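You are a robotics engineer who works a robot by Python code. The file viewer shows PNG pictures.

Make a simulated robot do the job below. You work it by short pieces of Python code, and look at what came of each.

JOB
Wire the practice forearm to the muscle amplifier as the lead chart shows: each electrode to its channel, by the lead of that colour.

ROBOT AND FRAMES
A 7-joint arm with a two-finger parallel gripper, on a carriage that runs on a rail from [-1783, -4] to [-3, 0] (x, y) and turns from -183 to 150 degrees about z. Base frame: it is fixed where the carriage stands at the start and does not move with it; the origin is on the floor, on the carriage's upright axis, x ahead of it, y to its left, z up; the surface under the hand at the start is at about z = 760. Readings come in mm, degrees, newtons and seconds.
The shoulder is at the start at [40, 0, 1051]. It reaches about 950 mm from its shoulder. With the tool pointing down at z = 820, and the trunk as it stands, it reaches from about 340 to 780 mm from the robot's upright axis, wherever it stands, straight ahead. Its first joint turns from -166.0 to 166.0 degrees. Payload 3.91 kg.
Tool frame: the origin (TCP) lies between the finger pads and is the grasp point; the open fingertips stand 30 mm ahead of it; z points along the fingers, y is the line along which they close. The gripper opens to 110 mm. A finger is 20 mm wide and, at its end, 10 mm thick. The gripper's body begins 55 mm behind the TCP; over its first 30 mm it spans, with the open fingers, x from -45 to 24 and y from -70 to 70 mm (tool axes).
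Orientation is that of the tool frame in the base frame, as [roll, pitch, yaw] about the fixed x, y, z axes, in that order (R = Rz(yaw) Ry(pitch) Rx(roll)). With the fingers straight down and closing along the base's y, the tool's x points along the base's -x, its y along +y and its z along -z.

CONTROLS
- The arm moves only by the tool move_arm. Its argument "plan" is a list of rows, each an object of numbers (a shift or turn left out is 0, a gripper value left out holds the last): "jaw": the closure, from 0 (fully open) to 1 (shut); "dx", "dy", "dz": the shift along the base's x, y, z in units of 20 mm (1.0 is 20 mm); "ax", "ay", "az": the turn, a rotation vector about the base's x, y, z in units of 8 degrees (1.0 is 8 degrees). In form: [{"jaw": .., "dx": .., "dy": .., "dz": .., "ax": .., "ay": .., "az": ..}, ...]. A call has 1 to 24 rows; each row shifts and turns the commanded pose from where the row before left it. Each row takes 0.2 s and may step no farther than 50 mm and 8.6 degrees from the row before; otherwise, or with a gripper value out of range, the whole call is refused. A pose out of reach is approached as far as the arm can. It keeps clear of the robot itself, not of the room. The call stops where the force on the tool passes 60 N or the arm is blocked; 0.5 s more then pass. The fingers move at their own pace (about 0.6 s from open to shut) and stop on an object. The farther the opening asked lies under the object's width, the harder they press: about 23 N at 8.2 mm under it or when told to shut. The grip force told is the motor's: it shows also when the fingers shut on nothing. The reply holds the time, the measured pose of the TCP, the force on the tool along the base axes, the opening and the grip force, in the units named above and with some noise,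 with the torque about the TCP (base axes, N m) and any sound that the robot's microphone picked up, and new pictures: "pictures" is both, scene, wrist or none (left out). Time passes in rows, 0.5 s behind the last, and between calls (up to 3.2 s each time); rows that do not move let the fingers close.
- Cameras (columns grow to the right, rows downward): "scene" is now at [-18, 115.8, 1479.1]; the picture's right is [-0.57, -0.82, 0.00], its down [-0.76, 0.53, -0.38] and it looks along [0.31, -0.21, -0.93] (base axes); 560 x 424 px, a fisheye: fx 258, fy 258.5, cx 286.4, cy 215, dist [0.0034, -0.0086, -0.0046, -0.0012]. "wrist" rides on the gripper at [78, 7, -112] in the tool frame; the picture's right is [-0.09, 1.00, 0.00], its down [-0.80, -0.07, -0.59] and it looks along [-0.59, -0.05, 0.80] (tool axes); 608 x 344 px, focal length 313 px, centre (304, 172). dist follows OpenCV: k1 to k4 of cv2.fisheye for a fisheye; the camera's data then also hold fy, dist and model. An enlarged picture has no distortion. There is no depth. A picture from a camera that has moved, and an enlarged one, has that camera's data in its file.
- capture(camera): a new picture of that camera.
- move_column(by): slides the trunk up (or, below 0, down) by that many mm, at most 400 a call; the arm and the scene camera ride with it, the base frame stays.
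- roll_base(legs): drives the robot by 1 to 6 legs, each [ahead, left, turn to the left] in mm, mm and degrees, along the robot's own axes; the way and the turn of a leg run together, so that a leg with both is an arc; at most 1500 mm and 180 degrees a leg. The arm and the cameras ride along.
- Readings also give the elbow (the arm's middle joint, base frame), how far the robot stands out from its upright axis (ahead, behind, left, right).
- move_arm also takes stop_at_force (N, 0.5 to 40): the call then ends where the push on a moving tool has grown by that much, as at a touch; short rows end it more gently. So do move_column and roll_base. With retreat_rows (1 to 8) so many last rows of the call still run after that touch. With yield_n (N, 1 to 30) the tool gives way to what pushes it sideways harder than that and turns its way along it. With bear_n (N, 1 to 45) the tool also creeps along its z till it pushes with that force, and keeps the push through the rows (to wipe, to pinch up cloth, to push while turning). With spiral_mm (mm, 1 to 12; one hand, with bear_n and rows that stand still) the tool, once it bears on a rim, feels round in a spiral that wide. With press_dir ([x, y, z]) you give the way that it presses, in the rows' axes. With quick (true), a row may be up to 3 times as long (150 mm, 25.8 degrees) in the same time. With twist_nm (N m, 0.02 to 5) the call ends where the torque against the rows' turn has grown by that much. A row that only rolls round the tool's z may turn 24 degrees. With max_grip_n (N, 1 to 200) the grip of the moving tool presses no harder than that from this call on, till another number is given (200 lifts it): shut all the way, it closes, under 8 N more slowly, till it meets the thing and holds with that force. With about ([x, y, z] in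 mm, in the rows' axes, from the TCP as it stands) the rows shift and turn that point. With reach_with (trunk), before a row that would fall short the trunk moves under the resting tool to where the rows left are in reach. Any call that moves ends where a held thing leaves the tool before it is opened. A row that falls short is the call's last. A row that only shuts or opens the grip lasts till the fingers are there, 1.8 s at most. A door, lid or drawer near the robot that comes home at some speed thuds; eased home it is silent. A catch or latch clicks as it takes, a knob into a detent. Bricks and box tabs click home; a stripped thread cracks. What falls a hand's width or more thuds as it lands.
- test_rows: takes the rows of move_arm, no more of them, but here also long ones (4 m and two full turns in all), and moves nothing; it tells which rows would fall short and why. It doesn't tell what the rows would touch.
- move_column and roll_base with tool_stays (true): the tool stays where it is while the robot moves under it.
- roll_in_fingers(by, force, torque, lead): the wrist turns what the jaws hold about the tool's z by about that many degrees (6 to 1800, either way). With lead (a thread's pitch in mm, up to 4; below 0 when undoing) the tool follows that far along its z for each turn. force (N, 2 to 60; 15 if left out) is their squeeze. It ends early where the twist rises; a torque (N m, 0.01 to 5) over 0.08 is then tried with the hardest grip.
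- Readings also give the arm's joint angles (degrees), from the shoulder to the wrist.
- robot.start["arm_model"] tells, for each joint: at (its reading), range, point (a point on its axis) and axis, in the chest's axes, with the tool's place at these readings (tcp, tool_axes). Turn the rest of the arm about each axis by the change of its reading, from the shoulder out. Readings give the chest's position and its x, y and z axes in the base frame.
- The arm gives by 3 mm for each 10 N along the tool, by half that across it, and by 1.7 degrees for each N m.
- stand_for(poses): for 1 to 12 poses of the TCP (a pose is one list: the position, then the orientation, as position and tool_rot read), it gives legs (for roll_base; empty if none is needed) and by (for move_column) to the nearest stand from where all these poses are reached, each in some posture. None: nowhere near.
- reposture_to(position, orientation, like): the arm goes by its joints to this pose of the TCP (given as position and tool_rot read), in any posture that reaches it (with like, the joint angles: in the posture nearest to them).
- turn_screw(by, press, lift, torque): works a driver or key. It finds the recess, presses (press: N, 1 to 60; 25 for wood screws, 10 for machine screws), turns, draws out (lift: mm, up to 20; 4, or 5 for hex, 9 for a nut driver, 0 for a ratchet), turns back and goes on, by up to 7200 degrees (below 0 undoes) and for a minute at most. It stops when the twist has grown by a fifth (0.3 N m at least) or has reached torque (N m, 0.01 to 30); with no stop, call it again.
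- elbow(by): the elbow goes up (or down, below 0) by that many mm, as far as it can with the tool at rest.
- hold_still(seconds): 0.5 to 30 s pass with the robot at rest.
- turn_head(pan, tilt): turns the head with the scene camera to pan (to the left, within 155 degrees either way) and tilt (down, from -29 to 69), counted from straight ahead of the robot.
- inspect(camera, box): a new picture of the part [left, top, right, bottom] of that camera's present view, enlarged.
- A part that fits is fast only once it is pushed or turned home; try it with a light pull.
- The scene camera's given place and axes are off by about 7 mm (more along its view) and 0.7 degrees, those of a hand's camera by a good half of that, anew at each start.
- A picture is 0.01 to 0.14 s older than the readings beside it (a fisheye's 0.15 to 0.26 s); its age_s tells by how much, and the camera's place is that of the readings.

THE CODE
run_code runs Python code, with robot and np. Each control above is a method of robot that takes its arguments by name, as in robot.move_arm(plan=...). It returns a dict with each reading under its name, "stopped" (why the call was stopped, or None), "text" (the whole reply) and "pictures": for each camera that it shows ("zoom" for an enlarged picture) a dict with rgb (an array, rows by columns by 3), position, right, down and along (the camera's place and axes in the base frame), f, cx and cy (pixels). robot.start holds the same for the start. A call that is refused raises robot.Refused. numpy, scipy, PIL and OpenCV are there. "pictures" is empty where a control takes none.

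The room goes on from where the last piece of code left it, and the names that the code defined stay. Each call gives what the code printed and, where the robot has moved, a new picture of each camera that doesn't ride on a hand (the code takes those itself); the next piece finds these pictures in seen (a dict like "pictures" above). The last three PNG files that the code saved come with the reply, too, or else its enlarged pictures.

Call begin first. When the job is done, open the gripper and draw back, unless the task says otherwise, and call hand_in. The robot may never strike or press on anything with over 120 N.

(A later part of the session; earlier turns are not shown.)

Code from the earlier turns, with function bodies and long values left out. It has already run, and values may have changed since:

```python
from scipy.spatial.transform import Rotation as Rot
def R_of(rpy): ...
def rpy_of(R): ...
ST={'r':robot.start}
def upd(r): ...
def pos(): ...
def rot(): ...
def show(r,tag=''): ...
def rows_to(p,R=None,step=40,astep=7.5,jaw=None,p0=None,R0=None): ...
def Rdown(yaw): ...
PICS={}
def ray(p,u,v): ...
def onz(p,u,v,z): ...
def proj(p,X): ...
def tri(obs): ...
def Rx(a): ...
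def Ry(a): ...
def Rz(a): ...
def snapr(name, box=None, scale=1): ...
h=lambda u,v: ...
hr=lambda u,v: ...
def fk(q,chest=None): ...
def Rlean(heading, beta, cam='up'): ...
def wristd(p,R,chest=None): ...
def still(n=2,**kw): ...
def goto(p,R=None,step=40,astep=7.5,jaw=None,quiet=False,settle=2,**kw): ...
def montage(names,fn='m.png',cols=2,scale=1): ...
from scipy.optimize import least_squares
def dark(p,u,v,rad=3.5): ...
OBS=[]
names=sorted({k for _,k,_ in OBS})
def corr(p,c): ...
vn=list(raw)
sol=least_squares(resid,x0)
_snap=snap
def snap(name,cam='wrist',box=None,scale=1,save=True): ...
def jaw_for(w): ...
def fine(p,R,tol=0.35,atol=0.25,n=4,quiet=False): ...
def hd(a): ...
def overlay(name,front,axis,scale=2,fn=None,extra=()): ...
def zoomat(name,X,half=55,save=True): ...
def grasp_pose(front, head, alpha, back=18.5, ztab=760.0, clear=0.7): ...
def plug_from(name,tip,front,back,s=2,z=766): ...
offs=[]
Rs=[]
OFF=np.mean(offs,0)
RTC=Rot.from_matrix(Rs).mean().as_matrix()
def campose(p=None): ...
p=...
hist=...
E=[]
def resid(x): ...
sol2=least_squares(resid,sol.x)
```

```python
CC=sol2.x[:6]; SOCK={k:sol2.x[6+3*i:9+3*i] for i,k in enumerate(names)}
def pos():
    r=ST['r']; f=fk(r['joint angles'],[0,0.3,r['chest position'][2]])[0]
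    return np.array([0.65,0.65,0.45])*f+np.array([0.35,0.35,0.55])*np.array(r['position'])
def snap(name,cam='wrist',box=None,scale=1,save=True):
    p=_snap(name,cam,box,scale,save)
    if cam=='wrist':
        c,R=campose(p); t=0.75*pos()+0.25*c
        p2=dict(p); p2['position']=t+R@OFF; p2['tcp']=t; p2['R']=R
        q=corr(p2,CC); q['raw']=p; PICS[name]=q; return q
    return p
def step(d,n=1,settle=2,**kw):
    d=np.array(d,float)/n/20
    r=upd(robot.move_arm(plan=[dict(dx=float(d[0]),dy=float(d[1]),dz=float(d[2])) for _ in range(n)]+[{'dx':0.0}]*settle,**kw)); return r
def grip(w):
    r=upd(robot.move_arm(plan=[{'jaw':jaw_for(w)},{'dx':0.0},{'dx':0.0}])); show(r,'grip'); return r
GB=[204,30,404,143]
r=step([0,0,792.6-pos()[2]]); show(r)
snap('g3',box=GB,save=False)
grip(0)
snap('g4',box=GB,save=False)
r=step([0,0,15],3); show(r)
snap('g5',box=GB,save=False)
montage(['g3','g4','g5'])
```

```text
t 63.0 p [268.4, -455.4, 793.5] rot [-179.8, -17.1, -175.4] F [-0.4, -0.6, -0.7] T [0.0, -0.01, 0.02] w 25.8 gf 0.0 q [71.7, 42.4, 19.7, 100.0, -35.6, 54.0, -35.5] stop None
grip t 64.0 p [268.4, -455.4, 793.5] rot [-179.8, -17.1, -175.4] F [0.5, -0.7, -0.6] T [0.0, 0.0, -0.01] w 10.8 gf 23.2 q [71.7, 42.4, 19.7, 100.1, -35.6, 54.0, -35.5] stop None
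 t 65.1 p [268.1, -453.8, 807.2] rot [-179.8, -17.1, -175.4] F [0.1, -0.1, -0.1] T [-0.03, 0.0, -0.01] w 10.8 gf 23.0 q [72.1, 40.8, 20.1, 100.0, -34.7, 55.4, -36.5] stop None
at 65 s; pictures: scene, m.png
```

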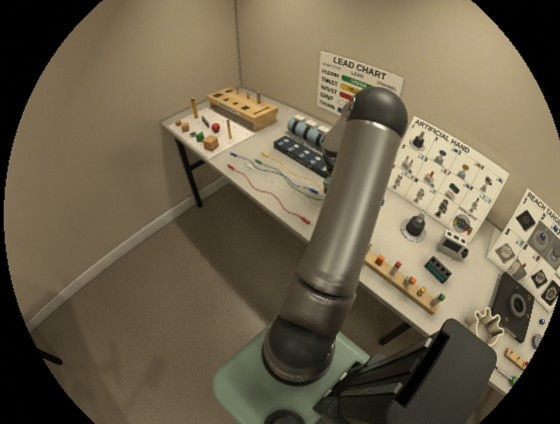

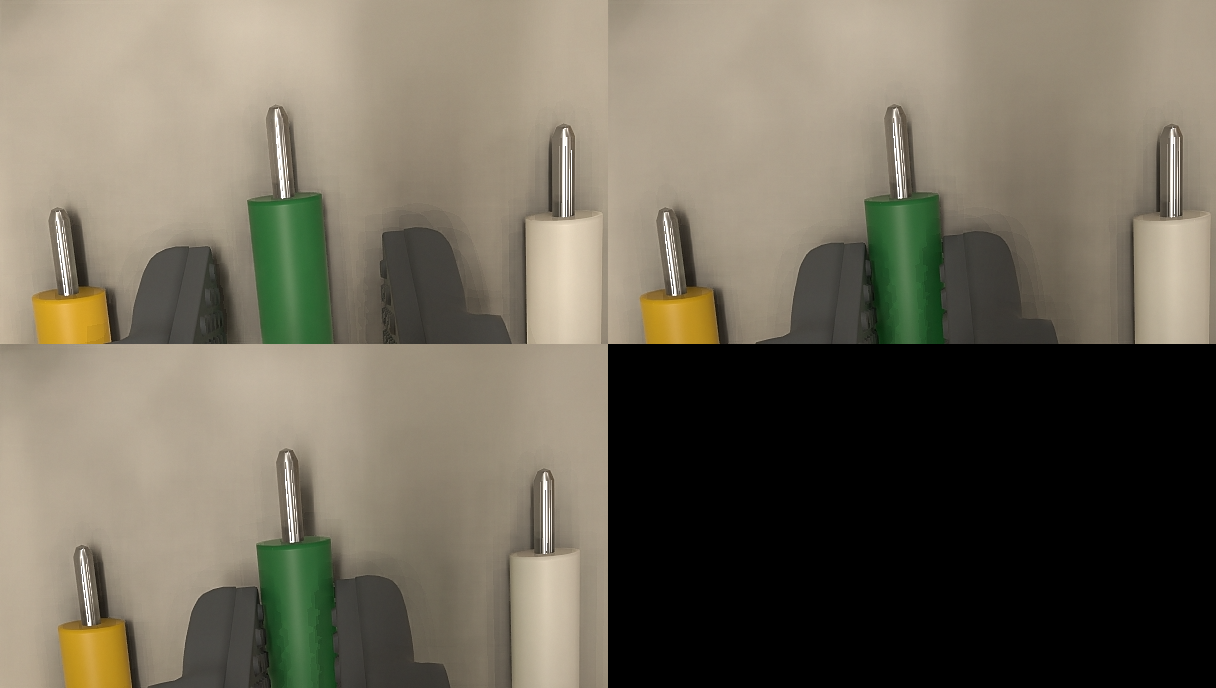

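```python
def held_from(name,tip,front,z=766):
    p=PICS[name]; T=onz(name,*tip,z); F=onz(name,*front,z)
    Tt=p['R'].T@(T-p['tcp']); Ft=p['R'].T@(F-p['tcp'])
    ax=p['R'].T@np.array([*(p['R'][:2,2]),0]); ax[1]=0; ax/=np.linalg.norm(ax)
    print('tip in tool',Tt,'front',Ft,'axis',ax,'seen axis',(Tt-Ft)/np.linalg.norm(Tt-Ft))
    return dict(tip=Tt,front=Ft,axis=ax)
HELD=held_from('g4',(286,105),(293.5,197))
def ins_pose(sock,heading,gap):
    # plug axis straight down, pin tip 'gap' above the socket's mouth
    a=HELD['axis']; beta=np.degrees(np.arctan2(a[0],a[2]))
    R=Rlean(heading,beta,'low')
    assert (R@a)[2]<-0.999
    return np.array(SOCK[sock])+[0,0,gap]-R@HELD['tip'],R
pi_,Ri=ins_pose('ELBOW',-47,5); print(pi_,rpy_of(Ri),wristd(pi_,Ri,[0,0,910]))
r=goto([310,-458,880],rot(),step=20)
r=upd(robot.move_column(by=-70,tool_stays=True)); show(r); print(r['chest position'])
r=goto([430,-490,930],Rlean(-15,30,'low'),step=20,astep=5)
snap('g6',scale=2)
```

```text
tip in tool [29.05  1.19 37.2 ] front [15.69  1.16 33.1 ] axis [0.96 0.   0.29] seen axis [0.96 0.   0.29]
[ 670.   -677.72  902.54] [180.    72.91 133.  ] 731.2712449399819
 t 66.8 p [311.7, -458.7, 880.7] rot [-179.9, -17.1, -175.4] F [0.3, -0.5, 0.2] T [-0.04, -0.01, -0.04] w 10.8 gf 23.1 q [69.3, 37.8, 22.2, 91.7, -30.2, 66.3, -39.2] stop None
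 t 68.2 p [311.3, -458.6, 881.1] rot [-179.9, -17.1, -175.5] F [0.1, -0.8, 0.1] T [-0.01, -0.03, -0.01] w 10.8 gf 23.1 q [70.4, 32.9, 23.9, 87.9, -27.7, 74.2, -42.7] stop None
[-1.0, 1.3, 911.8]
 t 71.1 p [430.7, -490.6, 930.6] rot [-180.0, 29.6, 165.2] F [0.2, 0.0, 0.2] T [-0.01, 0.04, 0.01] w 10.8 gf 23.0 q [82.3, 31.4, 35.1, 88.6, 1.8, 41.3, -41.3] stop None
at 71 s; pictures: scene, g6.png
```

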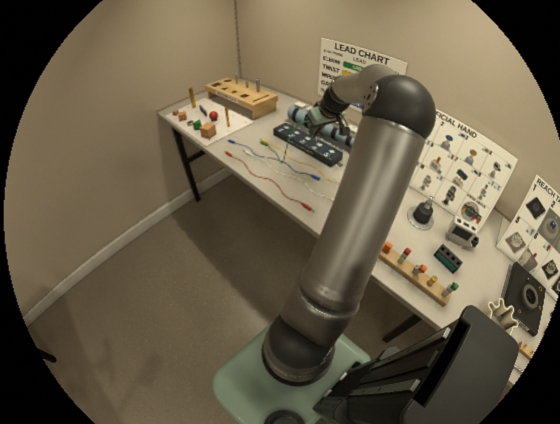

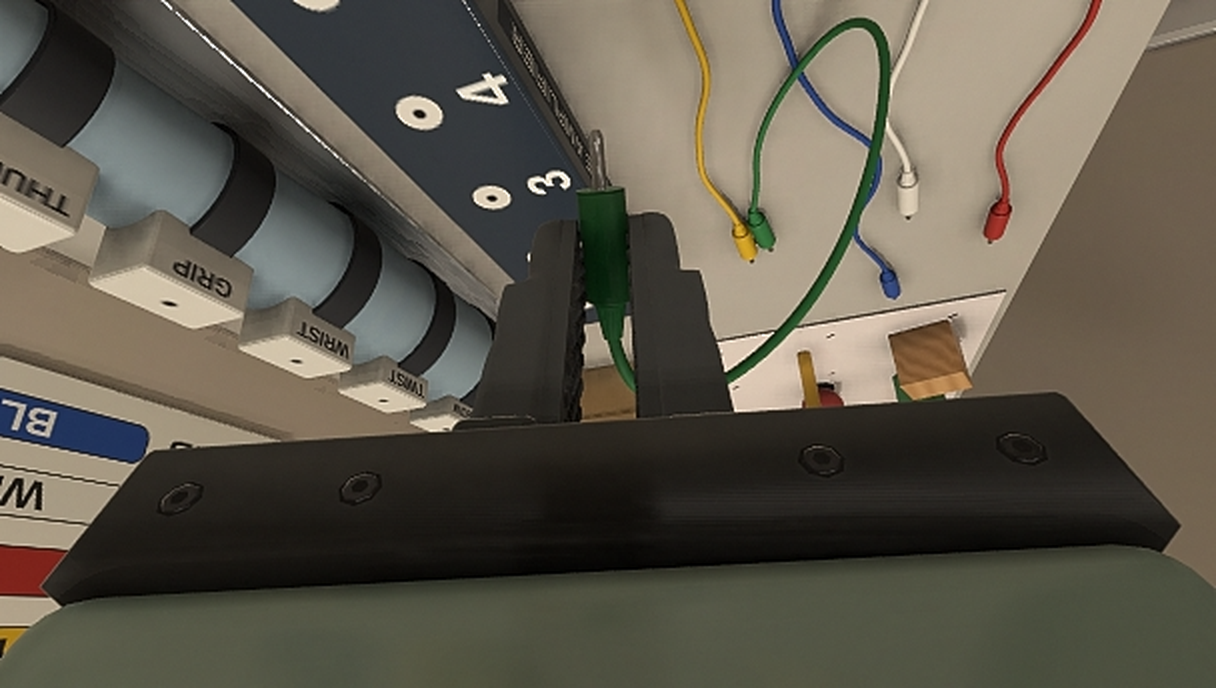

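```python
OFF=np.array([78.3,7.2,-112.5])
HELD['tip'][1]=0; HELD['front'][1]=0
pi_,Ri=ins_pose('ELBOW',-47,30)
r=goto([560,-570,960],Rlean(-40,55,'low'),step=20,astep=5)
print(robot.test_rows(plan=rows_to(pi_+[0,0,15],Ri,step=20,astep=5)+[{'dz':-1.0}]*3)['text'])
r=goto(pi_+[0,0,15],Ri,step=20,astep=5)
p=snap('g7',save=False); 
R=p['R'];t=p['tcp']
overlay('g7',t+R@HELD['front'],R@HELD['axis'],extra=[SOCK['ELBOW']]);
p0=_snap('s0',cam='scene',save=False); u=proj(p0,SOCK['2']+[0,0,40]); 
snap('s1',cam='scene',box=[u[0]-60,u[1]-55,u[0]+60,u[1]+55],scale=1.5);
```

```text
t 73.3 p [559.7, -570.3, 956.9] rot [-179.7, 55.1, 140.2] F [-0.1, -0.4, -0.6] T [0.03, -0.01, -0.04] w 10.8 gf 22.7 q [59.1, 38.4, 15.1, 76.9, 2.1, 11.1, -13.9] stop None
every row is in reach
 t 75.4 p [669.5, -677.7, 942.7] rot [-179.8, 72.8, 133.2] F [-0.6, 0.3, -0.4] T [-0.02, 0.01, -0.01] w 10.8 gf 22.5 q [46.9, 68.6, -1.2, 29.3, 4.8, 9.2, -3.8] stop None
at 75 s; pictures: scene, g7.png, s1.png
```

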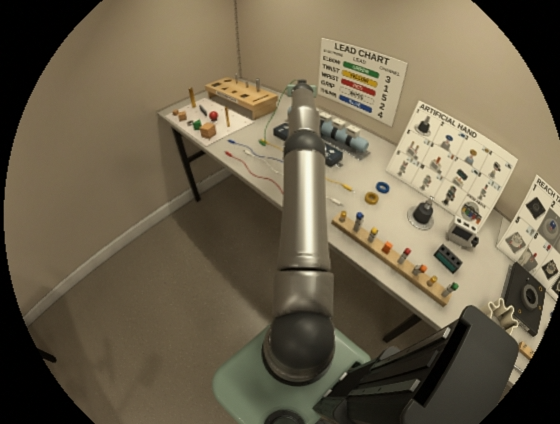

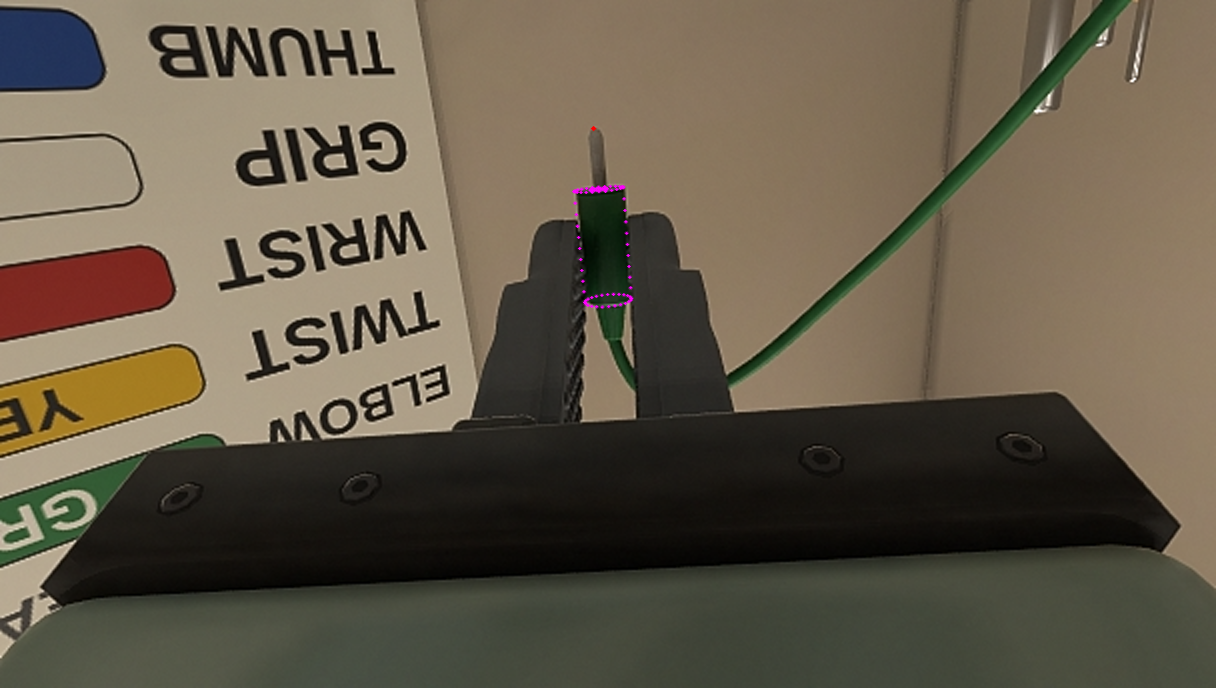

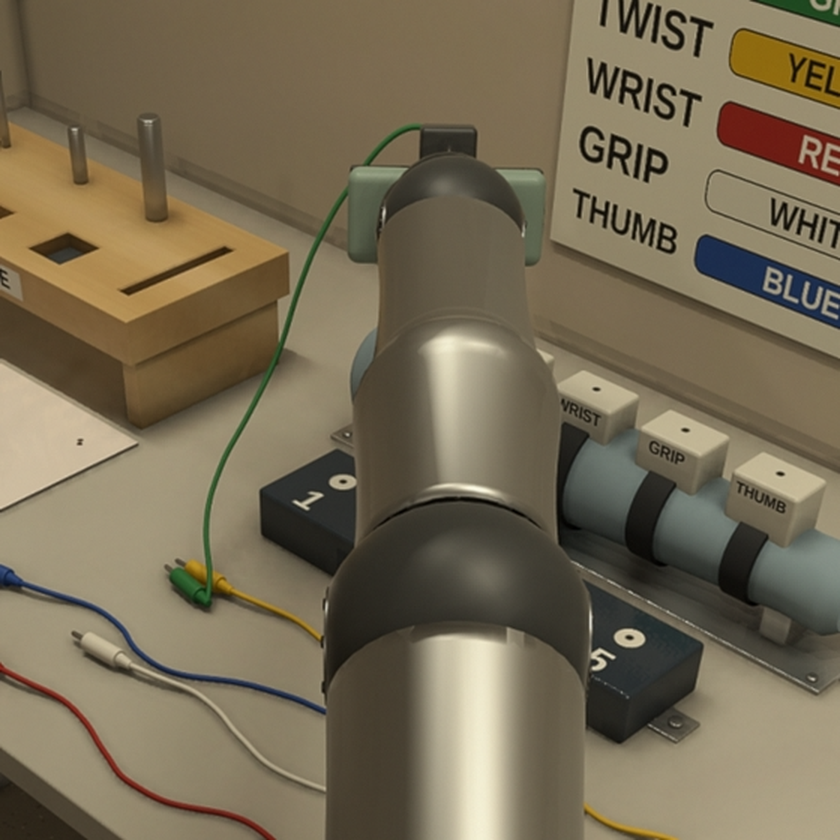

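```python
def tipnow(): return pos()+rot()@HELD['tip']
def heldview(name,sock=None,half=60):
    t=pos();R=rot()
    p=zoomat(name,t+R@HELD['front']+R@HELD['axis']*6,half=half,save=False)
    t=p['tcp'];R=p['R']
    return overlay(name,t+R@HELD['front'],R@HELD['axis'],extra=[SOCK[sock]] if sock else [])
pi_,Ri=ins_pose('ELBOW',-47,14)
r=goto(pi_,Ri,step=8); print(tipnow()-SOCK['ELBOW'])
heldview('g8','ELBOW')
pi_,Ri=ins_pose('ELBOW',-47,3)
r=goto(pi_,Ri,step=4,stop_at_force=4); print(tipnow()-SOCK['ELBOW'])
heldview('g9','ELBOW');
```

```text
t 76.8 p [671.1, -677.5, 910.8] rot [178.4, 73.4, 131.6] F [0.7, -0.2, -0.1] T [0.01, -0.01, -0.01] w 10.8 gf 22.4 q [47.1, 70.0, 0.0, 32.0, 4.7, 4.7, -4.4] stop None
[ 1.14 -0.47 13.42]
 t 77.9 p [670.4, -677.6, 900.5] rot [-179.9, 72.8, 133.3] F [-0.1, -0.5, -0.8] T [0.0, 0.04, 0.01] w 10.8 gf 23.0 q [47.0, 70.0, -0.3, 33.2, 4.6, 4.0, -4.4] stop None
[-0.37  0.11  3.3 ]
at 78 s; pictures: scene, g8.png, g9.png
```

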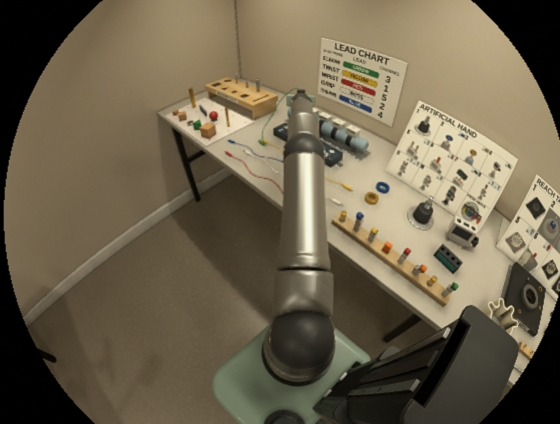

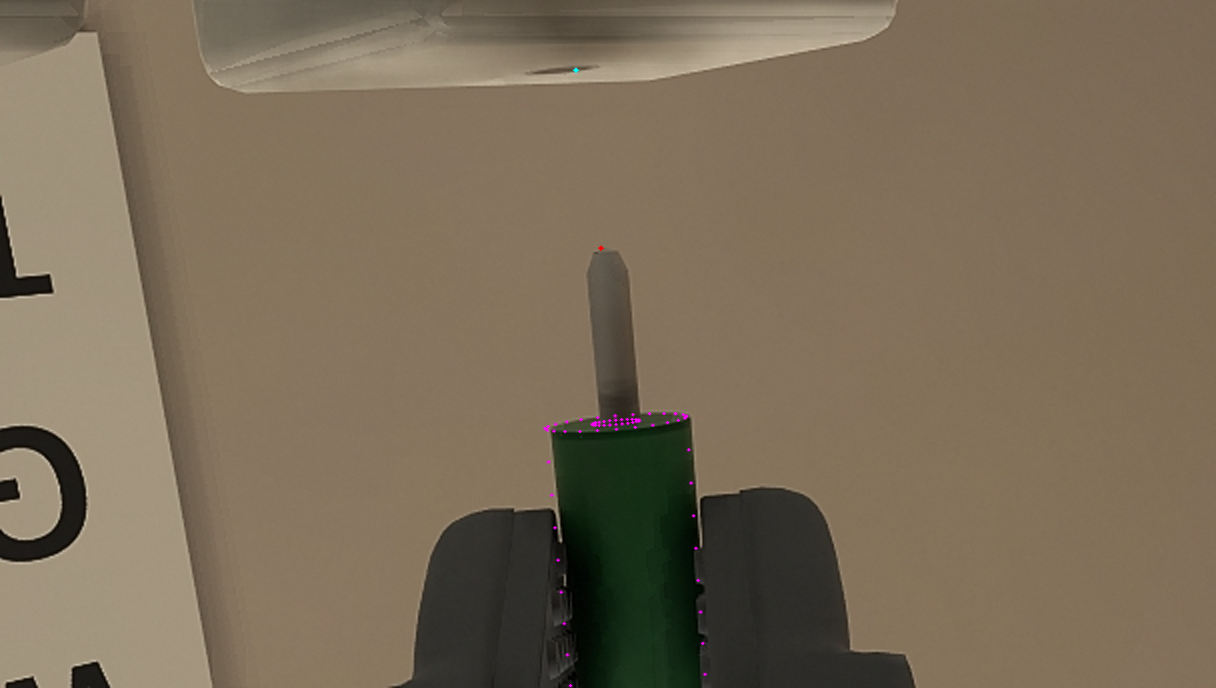

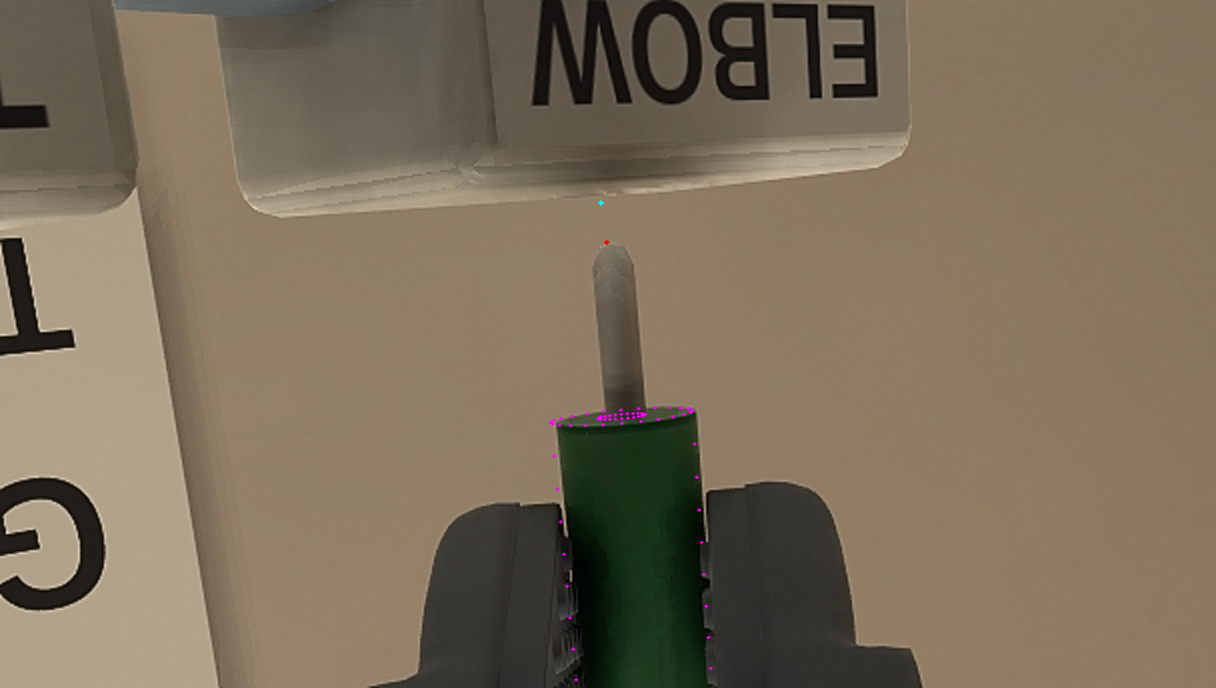

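```python
r=upd(robot.move_arm(plan=[{'dz':-0.04}]*12,stop_at_force=3.0)); show(r); print(tipnow()-SOCK['ELBOW'])
heldview('g10','ELBOW');
```

```text
t 80.3 p [669.0, -675.8, 896.7] rot [-179.9, 72.9, 133.2] F [-0.2, -1.0, 0.8] T [-0.07, 0.01, 0.03] w 10.8 gf 23.1 q [47.1, 69.9, -0.1, 34.2, 4.5, 3.1, -4.5] stop stopped in row 10: the force on the tool changed by as much as was asked; the commanded pose now lies on the row's line, as far along as the tool got
[-1.62  0.76 -0.99]
at 80 s; pictures: scene, g10.png
```

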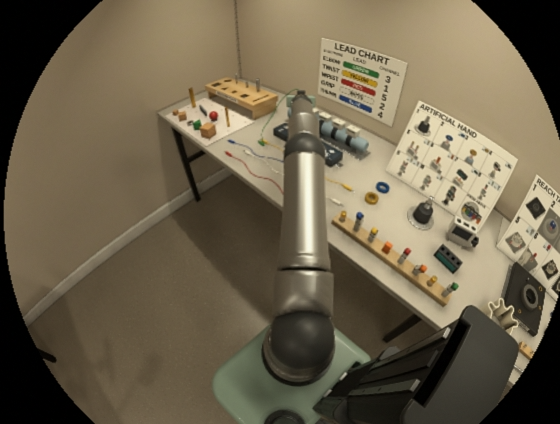

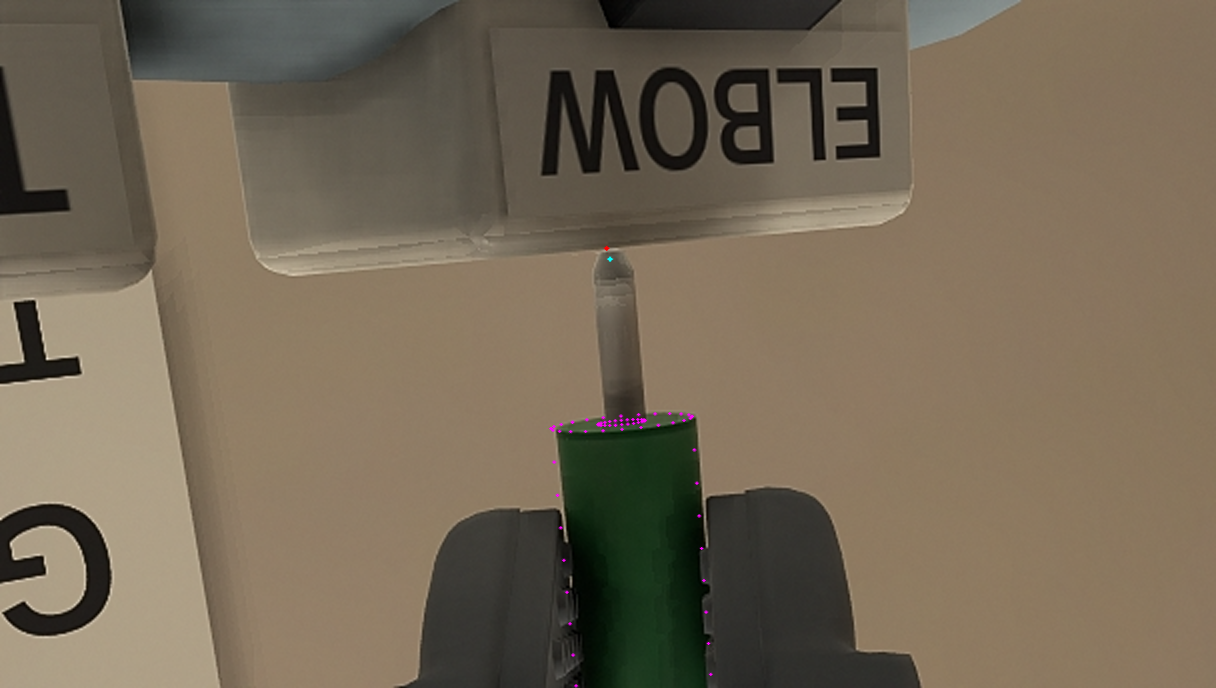

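```python
r=step([0,0,2.5]); print(tipnow()-SOCK['ELBOW'])
r=step([1.0,-1.0,0]); print(tipnow()-SOCK['ELBOW'])
r=upd(robot.move_arm(plan=[{'dz':-0.04}]*12,stop_at_force=3.5)); show(r); print(tipnow()-SOCK['ELBOW'])
heldview('g11','ELBOW');
```

```text
[-0.69  1.15 -0.18]
[0.79 0.45 1.01]
 t 83.8 p [671.1, -676.9, 895.4] rot [-179.7, 72.8, 132.7] F [0.0, -0.1, 0.5] T [-0.05, -0.05, 0.02] w 10.8 gf 22.9 q [46.3, 70.5, -2.3, 32.9, 5.3, 3.8, -3.1] stop stopped in row 8: the force on the tool changed by as much as was asked; the commanded pose now lies on the row's line, as far along as the tool got
[-0.08 -0.18 -1.43]
at 84 s; pictures: scene, g11.png
```

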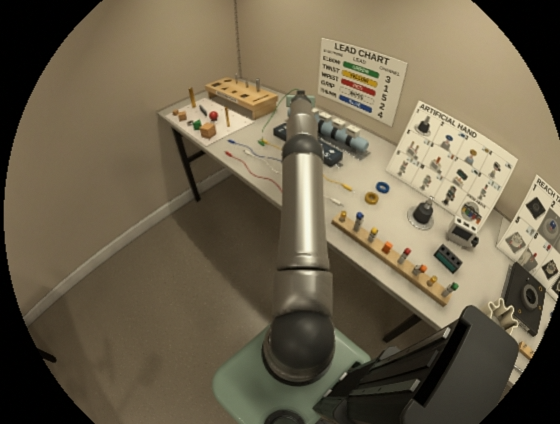

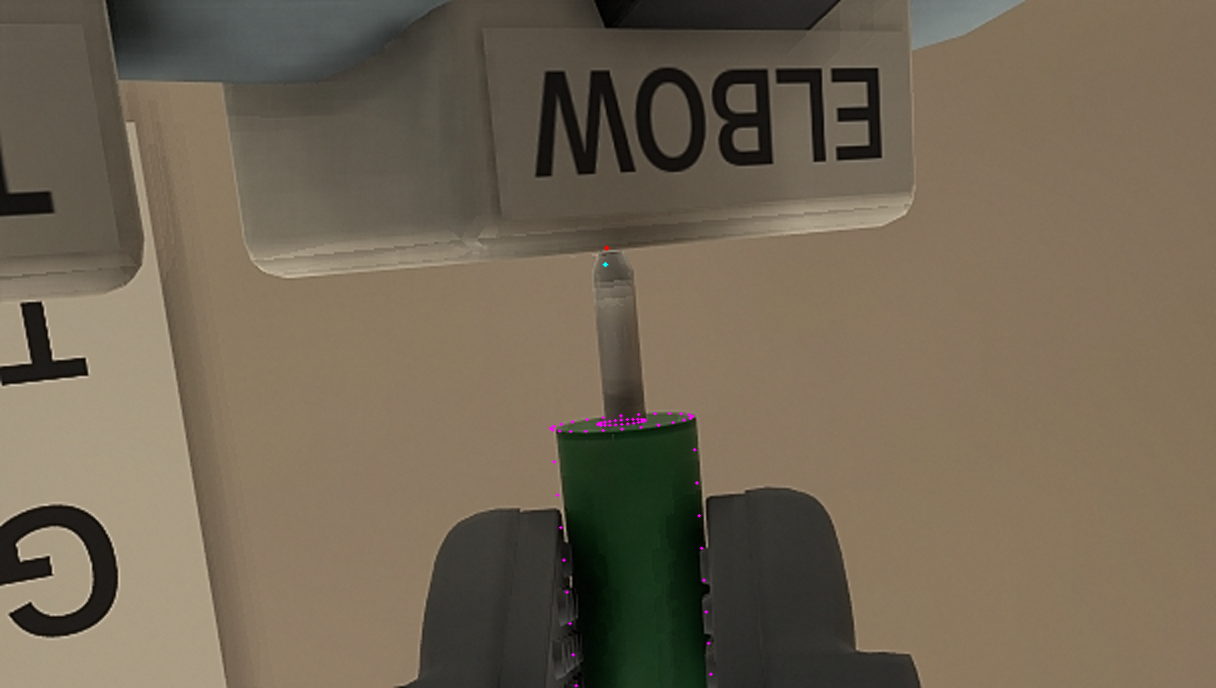

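```python
r=step([0,0,2.5]); 
r=step(-1.6*rot()[:,1]); print(tipnow()-SOCK['ELBOW'])
r=upd(robot.move_arm(plan=[{'dz':-0.04}]*12,stop_at_force=3.5)); show(r); print(tipnow()-SOCK['ELBOW'])
heldview('g12','ELBOW');
```

```text
[-0.33 -1.72  0.65]
 t 87.5 p [669.8, -677.7, 894.8] rot [-180.0, 72.9, 132.8] F [0.4, -1.1, 0.7] T [-0.08, -0.09, 0.02] w 10.8 gf 23.2 q [46.5, 70.8, -1.9, 32.5, 5.1, 3.8, -3.4] stop stopped in row 9: the force on the tool changed by as much as was asked; the commanded pose now lies on the row's line, as far along as the tool got
[-0.45 -1.06 -2.18]
at 88 s; pictures: scene, g12.png
```

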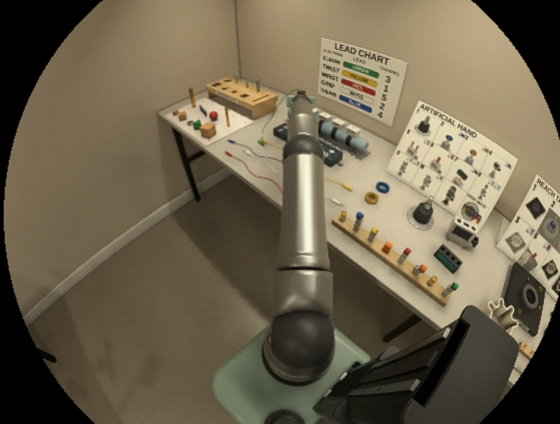

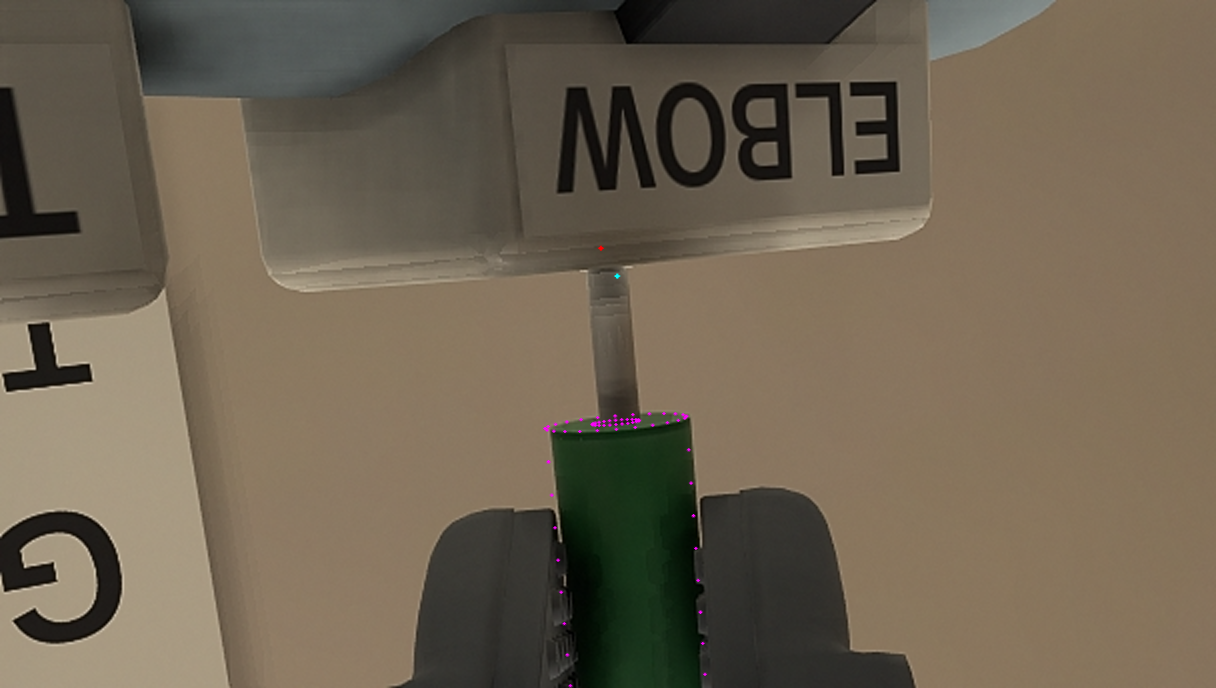

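```python
r=upd(robot.move_arm(plan=[{'dx':0.0}]*4,bear_n=12,spiral_mm=2,press_dir=[0,0,-1])); print(r['text']); print(tipnow()-SOCK['ELBOW'])
heldview('g13','ELBOW');
```

```text
time_s: 91.0
position: [669.1, -677.8, 881.4]
tool_rot: [-179.7, 75.4, 133.0]
ft_force: [-1.7, 2.3, 2.3]
mean force: [0.46, -0.22, 5.91]
ft_torque: [0.05, 0.09, 0.01]
grip_width: 10.8
gripper_force: 22.9
joint angles: [46.9, 70.9, -0.5, 35.9, 4.6, -2.2, -4.1]
elbow: [295.3, -270.4, 1004.1]
joints allow a turn about the tool's z of: [330.0, -330.0]
the tool went since the first touch: [-0.3, 0.3, -13.2]
trunk travel left (down, up): [-358.0, 232.0]
robot x, y, heading: [3.3, 4.4, -0.1]
stands out: [703.0, 1993.0, 229.0, 712.0]
chest position: [0.2, 0.3, 912.8]
chest axes: [[1.0, 0.0, 0.0002], [0.0, 1.0, -0.0003], [-0.0002, 0.0003, 1.0]]
head pan, tilt: [-45.0, 49.9]
heard: snap
stopped in row 4: it sank and bears again, or is held from two sides; the commanded pose is now the measured one
[ -0.3   -2.2  -14.71]
at 91 s; pictures: scene, g13.png
```

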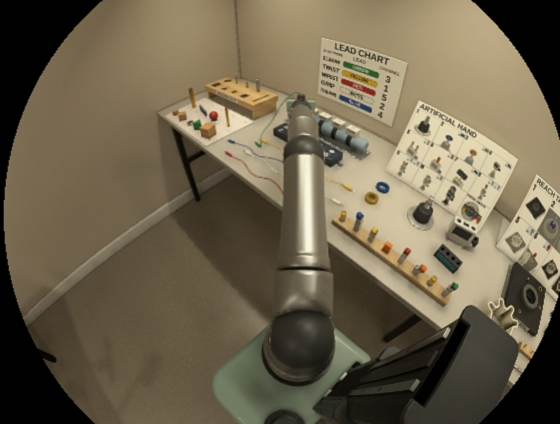

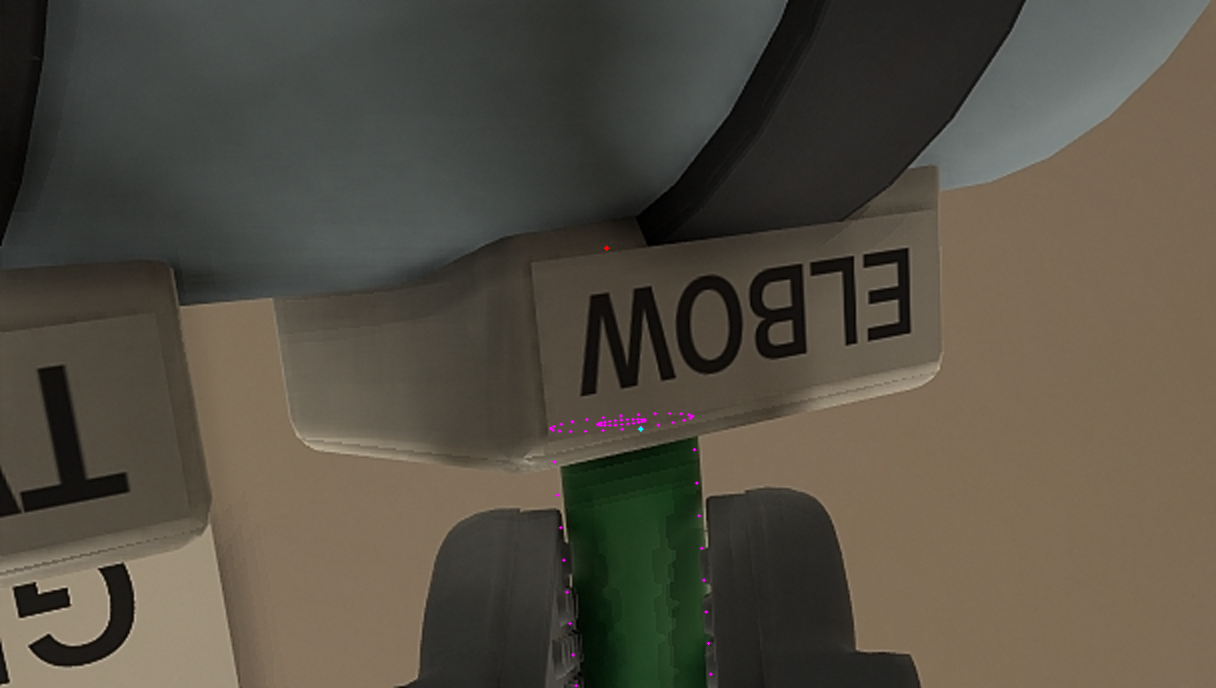

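```python
def sounds(r): return [l for l in r['text'].split('\n') if l.startswith('heard') or 'since the first' in l or l.startswith('mean force')]
r=upd(robot.hold_still(seconds=1)); print(sounds(r),r['ft_force'])
z0=pos()[2]
r=upd(robot.move_arm(plan=[{'dz':0.008}]*16,stop_at_force=4.0)); show(r); print(sounds(r),pos()[2]-z0)
r=upd(robot.hold_still(seconds=1)); print(sounds(r),r['ft_force'])
heldview('g14','ELBOW');
```

```text
['mean force: [-1.54, 2.12, 2.38]'] [-0.8, 1.9, 2.2]
 t 95.3 p [669.1, -677.8, 881.5] rot [-179.7, 75.5, 133.0] F [0.0, -0.3, -1.0] T [0.06, 0.07, 0.01] w 10.8 gf 23.0 q [46.9, 70.8, -0.5, 36.1, 4.5, -2.3, -4.1] stop stopped in row 14: the force on the tool changed by as much as was asked; the commanded pose now lies on the row's line, as far along as the tool got
[] 0.8393305693422235
['mean force: [-0.25, 0.5, -0.46]'] [-0.5, 0.8, -0.1]
at 96 s; pictures: scene, g14.png
```

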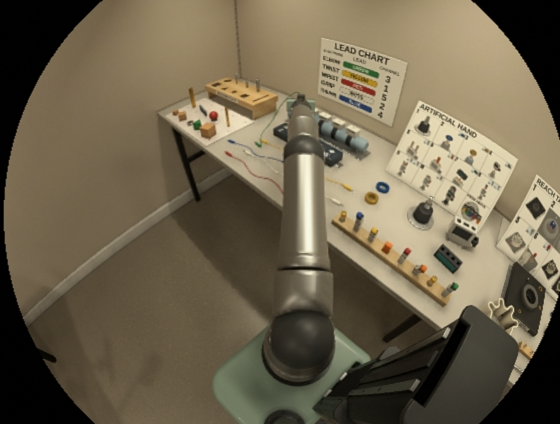

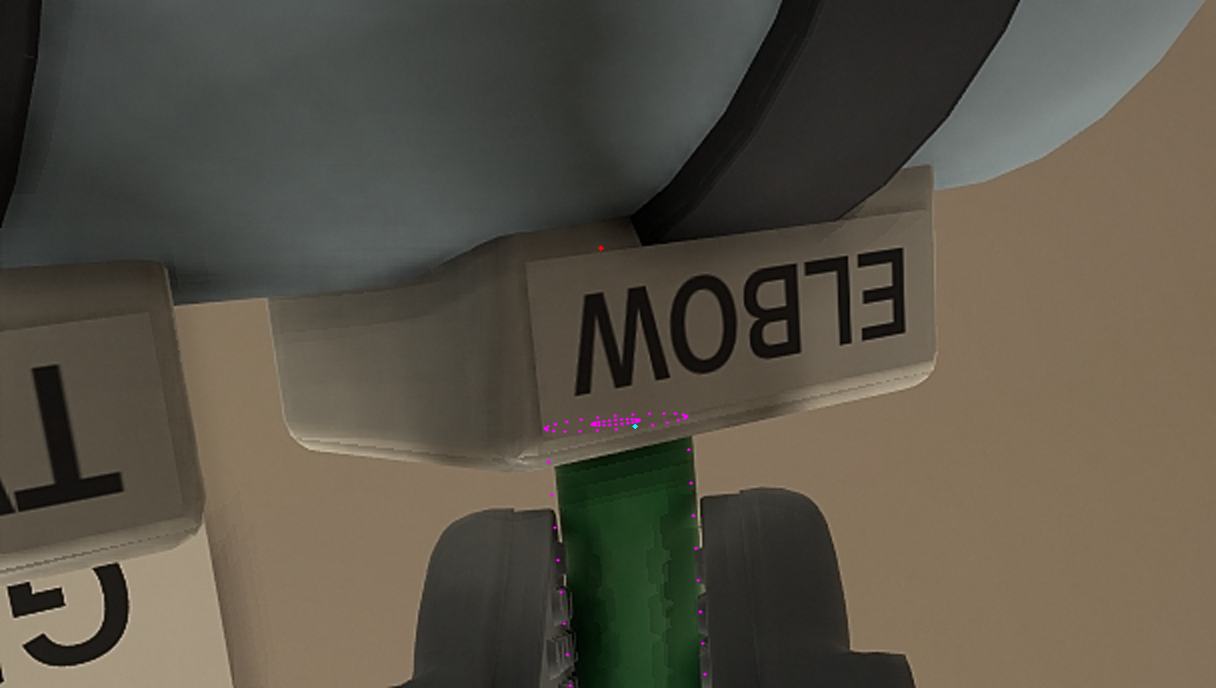

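```python
r=upd(robot.move_arm(plan=[{'dz':0.008}]*16,stop_at_force=3.0)); show(r); print(sounds(r),pos()[2]-z0)
r=upd(robot.move_arm(plan=[{'dz':-0.012}]*20,stop_at_force=8.0)); show(r); print(sounds(r),pos()[2]-z0)
r=grip(28); print(sounds(r))
zt=rot()[:,2]
r=goto(pos()-45*zt+[0,0,6],rot(),step=8); print(sounds(r))
r=goto(pos()+[-30,30,50],Rlean(-50,50,'low'),step=15,astep=5); print(sounds(r))
snap('g15',scale=2)
zoomat('g16',SOCK['ELBOW']+[0,0,15],half=50);
```

```text
t 97.2 p [669.1, -677.7, 881.5] rot [-179.7, 75.6, 133.0] F [0.0, 0.9, -0.5] T [0.01, 0.03, 0.01] w 10.8 gf 23.4 q [46.9, 70.8, -0.5, 36.1, 4.5, -2.4, -4.1] stop stopped in row 2: the force on the tool changed by as much as was asked; the commanded pose now lies on the row's line, as far along as the tool got
[] 0.9498072709242251
 t 101.3 p [668.9, -677.7, 881.3] rot [-179.6, 75.7, 133.0] F [-2.7, 2.9, 5.6] T [-0.01, 0.03, -0.04] w 10.8 gf 22.9 q [46.9, 71.0, -0.4, 36.0, 4.5, -2.8, -4.1] stop None
[] 0.4861624037572483
grip t 103.1 p [668.9, -677.7, 881.3] rot [-179.7, 75.6, 133.1] F [0.1, 0.9, -0.1] T [-0.03, -0.02, -0.01] w 27.8 gf 0.0 q [46.9, 70.8, -0.4, 36.4, 4.5, -2.9, -4.1] stop None
['mean force: [0.15, 0.06, 0.34]']
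 t 104.9 p [639.8, -646.0, 895.7] rot [-179.6, 75.8, 133.0] F [-0.8, -0.2, -0.2] T [0.0, -0.02, 0.0] w 27.8 gf 0.1 q [47.8, 59.1, 1.6, 57.8, 3.0, -12.7, -4.2] stop None
['mean force: [-0.18, -0.07, 0.13]']
 t 106.5 p [611.7, -614.1, 943.5] rot [179.7, 49.5, 129.9] F [0.7, -0.8, -1.1] T [-0.02, -0.02, 0.01] w 27.8 gf 0.1 q [42.7, 52.5, -8.8, 49.7, 6.6, 28.8, 0.9] stop None
['mean force: [-0.15, 0.49, 0.51]']
at 107 s; pictures: scene, g15.png, g16.png
```

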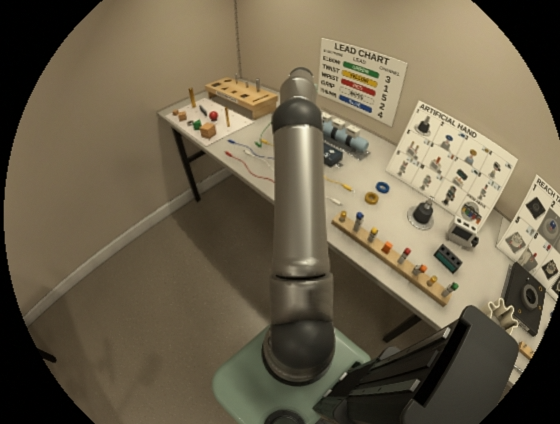

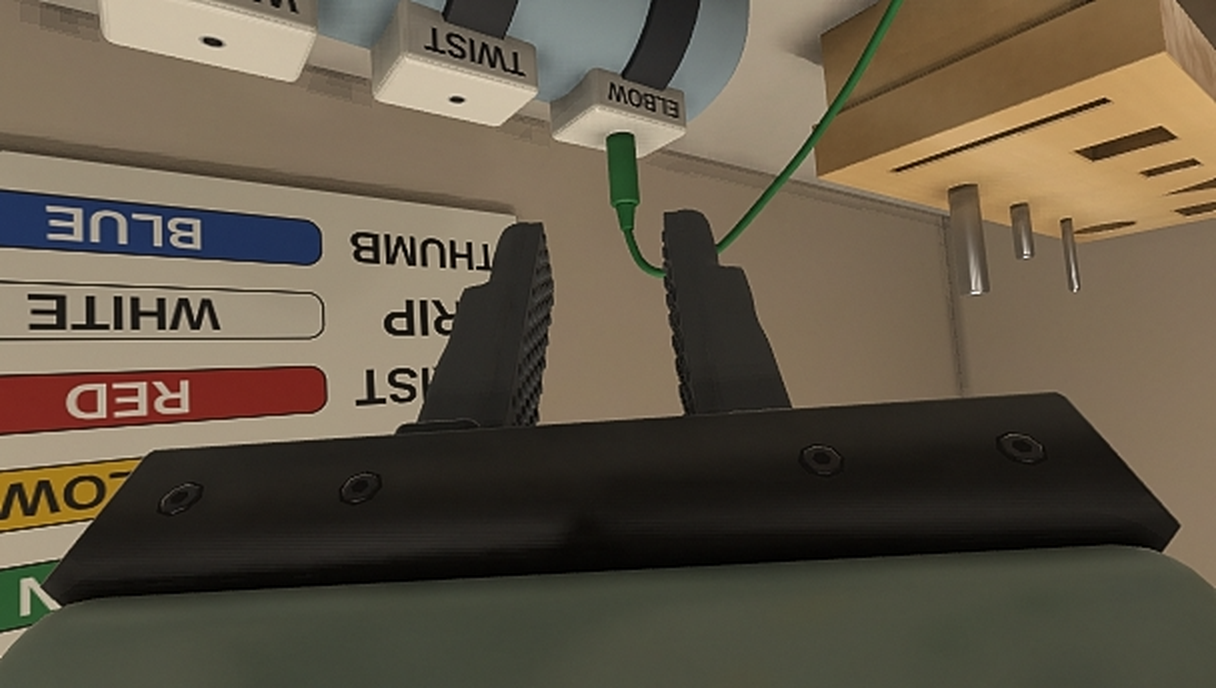

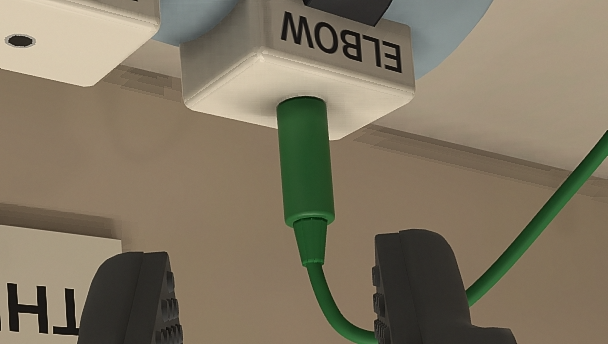

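```python
r=goto([540,-520,990],Rlean(-40,25,'low'),step=25,astep=6)
r=goto([560,-430,960],Rlean(-15,5,'low'),step=25,astep=6)
snap('h1',scale=2)
r=goto([420,-430,980],Rlean(-15,0,'low'),step=30,astep=6)
snap('h2',scale=2);
```

```text
t 108.3 p [537.5, -522.7, 990.2] rot [180.0, 25.1, 140.0] F [0.6, 1.1, 0.6] T [-0.01, 0.02, -0.03] w 27.8 gf 0.0 q [45.6, 40.1, -3.4, 56.3, 6.5, 58.9, -9.9] stop None
 t 110.0 p [559.8, -430.4, 961.2] rot [-179.8, 4.9, 165.1] F [-0.2, 0.0, 0.0] T [0.03, 0.0, -0.01] w 27.8 gf 0.0 q [40.5, 45.5, 0.8, 48.4, 1.4, 81.6, -25.2] stop None
 t 111.6 p [420.4, -430.6, 978.0] rot [-180.0, 0.2, 165.1] F [-0.9, 0.3, -0.5] T [-0.03, 0.01, -0.01] w 27.8 gf 0.0 q [47.9, 28.4, -1.1, 75.0, 0.7, 76.5, -34.1] stop None
at 112 s; pictures: scene, h1.png, h2.png
```

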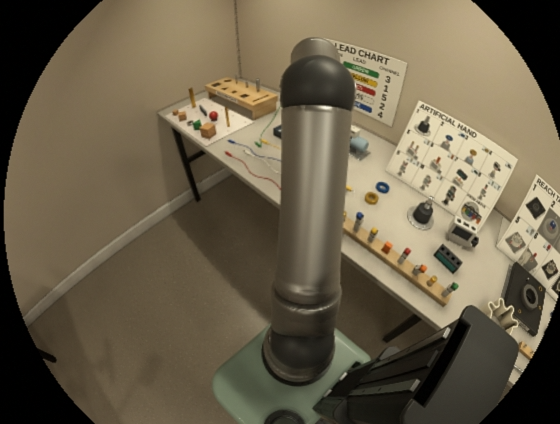

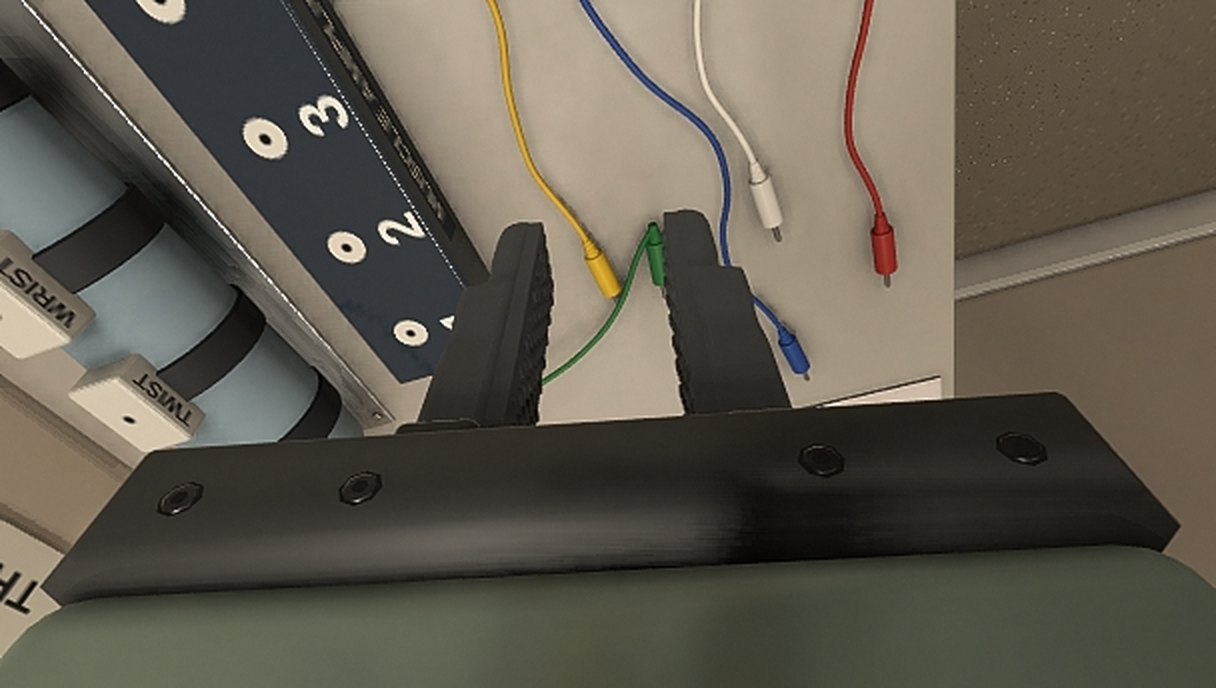

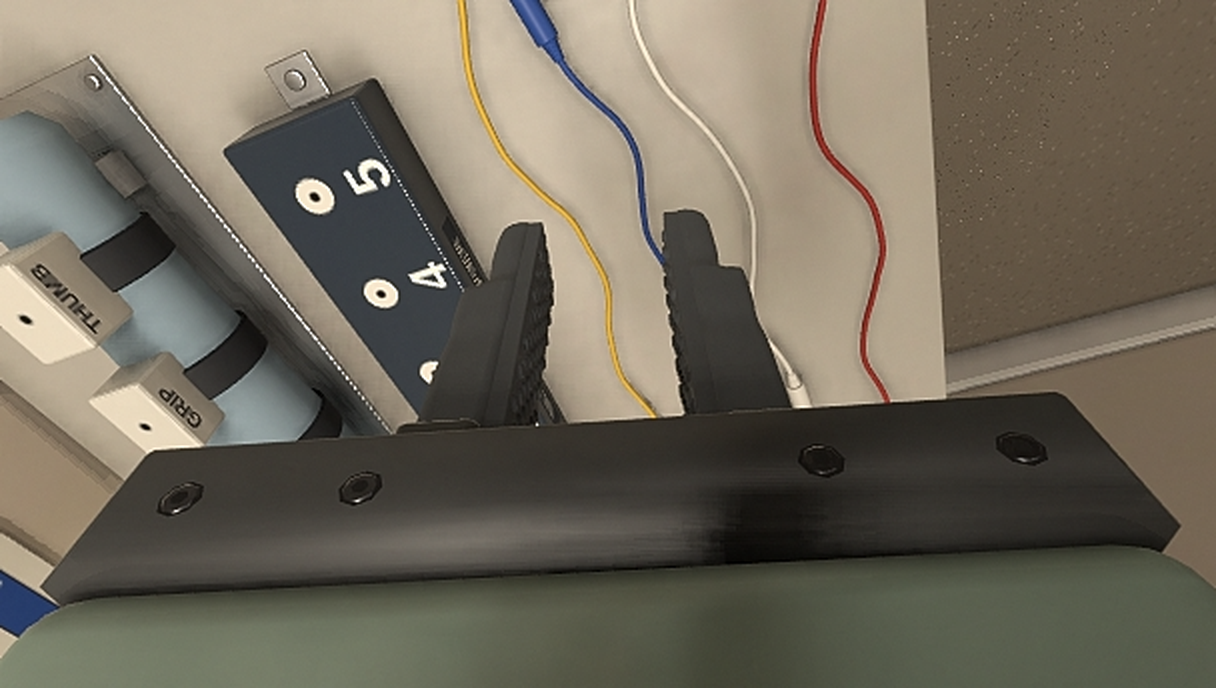

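```python
print(onz('h1',655/2,250/2,766),onz('h1',660/2,285/2,766),onz('h1',598/2,256/2,766),onz('h1',612/2,295/2,766))
r=goto([450,-380,1000],Rlean(-100,0,'low'),step=30,astep=8)
r=goto([520,-380,1000],Rlean(-10,5,'up'),step=30,astep=8)
r=goto([660,-425,925],Rlean(-10,28,'up'),step=25,astep=6)
snap('i1',scale=2)
zoomat('i2',[675,-440,766],half=50);
```

```text
[ 671.18 -438.7   766.  ] [ 695.34 -442.97  766.  ] [ 663.94 -470.24  766.  ] [ 692.54 -471.95  766.  ]
 t 114.2 p [450.3, -380.7, 1000.9] rot [179.7, -0.2, 79.8] F [0.2, 0.1, -0.1] T [0.02, 0.03, -0.02] w 27.8 gf 0.1 q [31.8, 26.4, -16.7, 75.5, 7.8, 79.0, 51.8] stop None
 t 117.2 p [519.5, -380.9, 999.7] rot [-179.6, -5.0, -10.0] F [0.4, -0.2, 0.0] T [0.0, 0.01, 0.0] w 27.8 gf 0.0 q [21.2, 35.4, -32.3, 64.9, 21.6, 80.8, 139.3] stop None
 t 119.3 p [660.6, -425.6, 926.2] rot [179.8, -27.7, -9.6] F [-0.8, -0.4, 0.1] T [0.02, -0.02, -0.02] w 27.8 gf 0.0 q [26.9, 49.3, -24.2, 53.6, 37.2, 58.6, 136.6] stop None
at 119 s; pictures: scene, i1.png, i2.png
```

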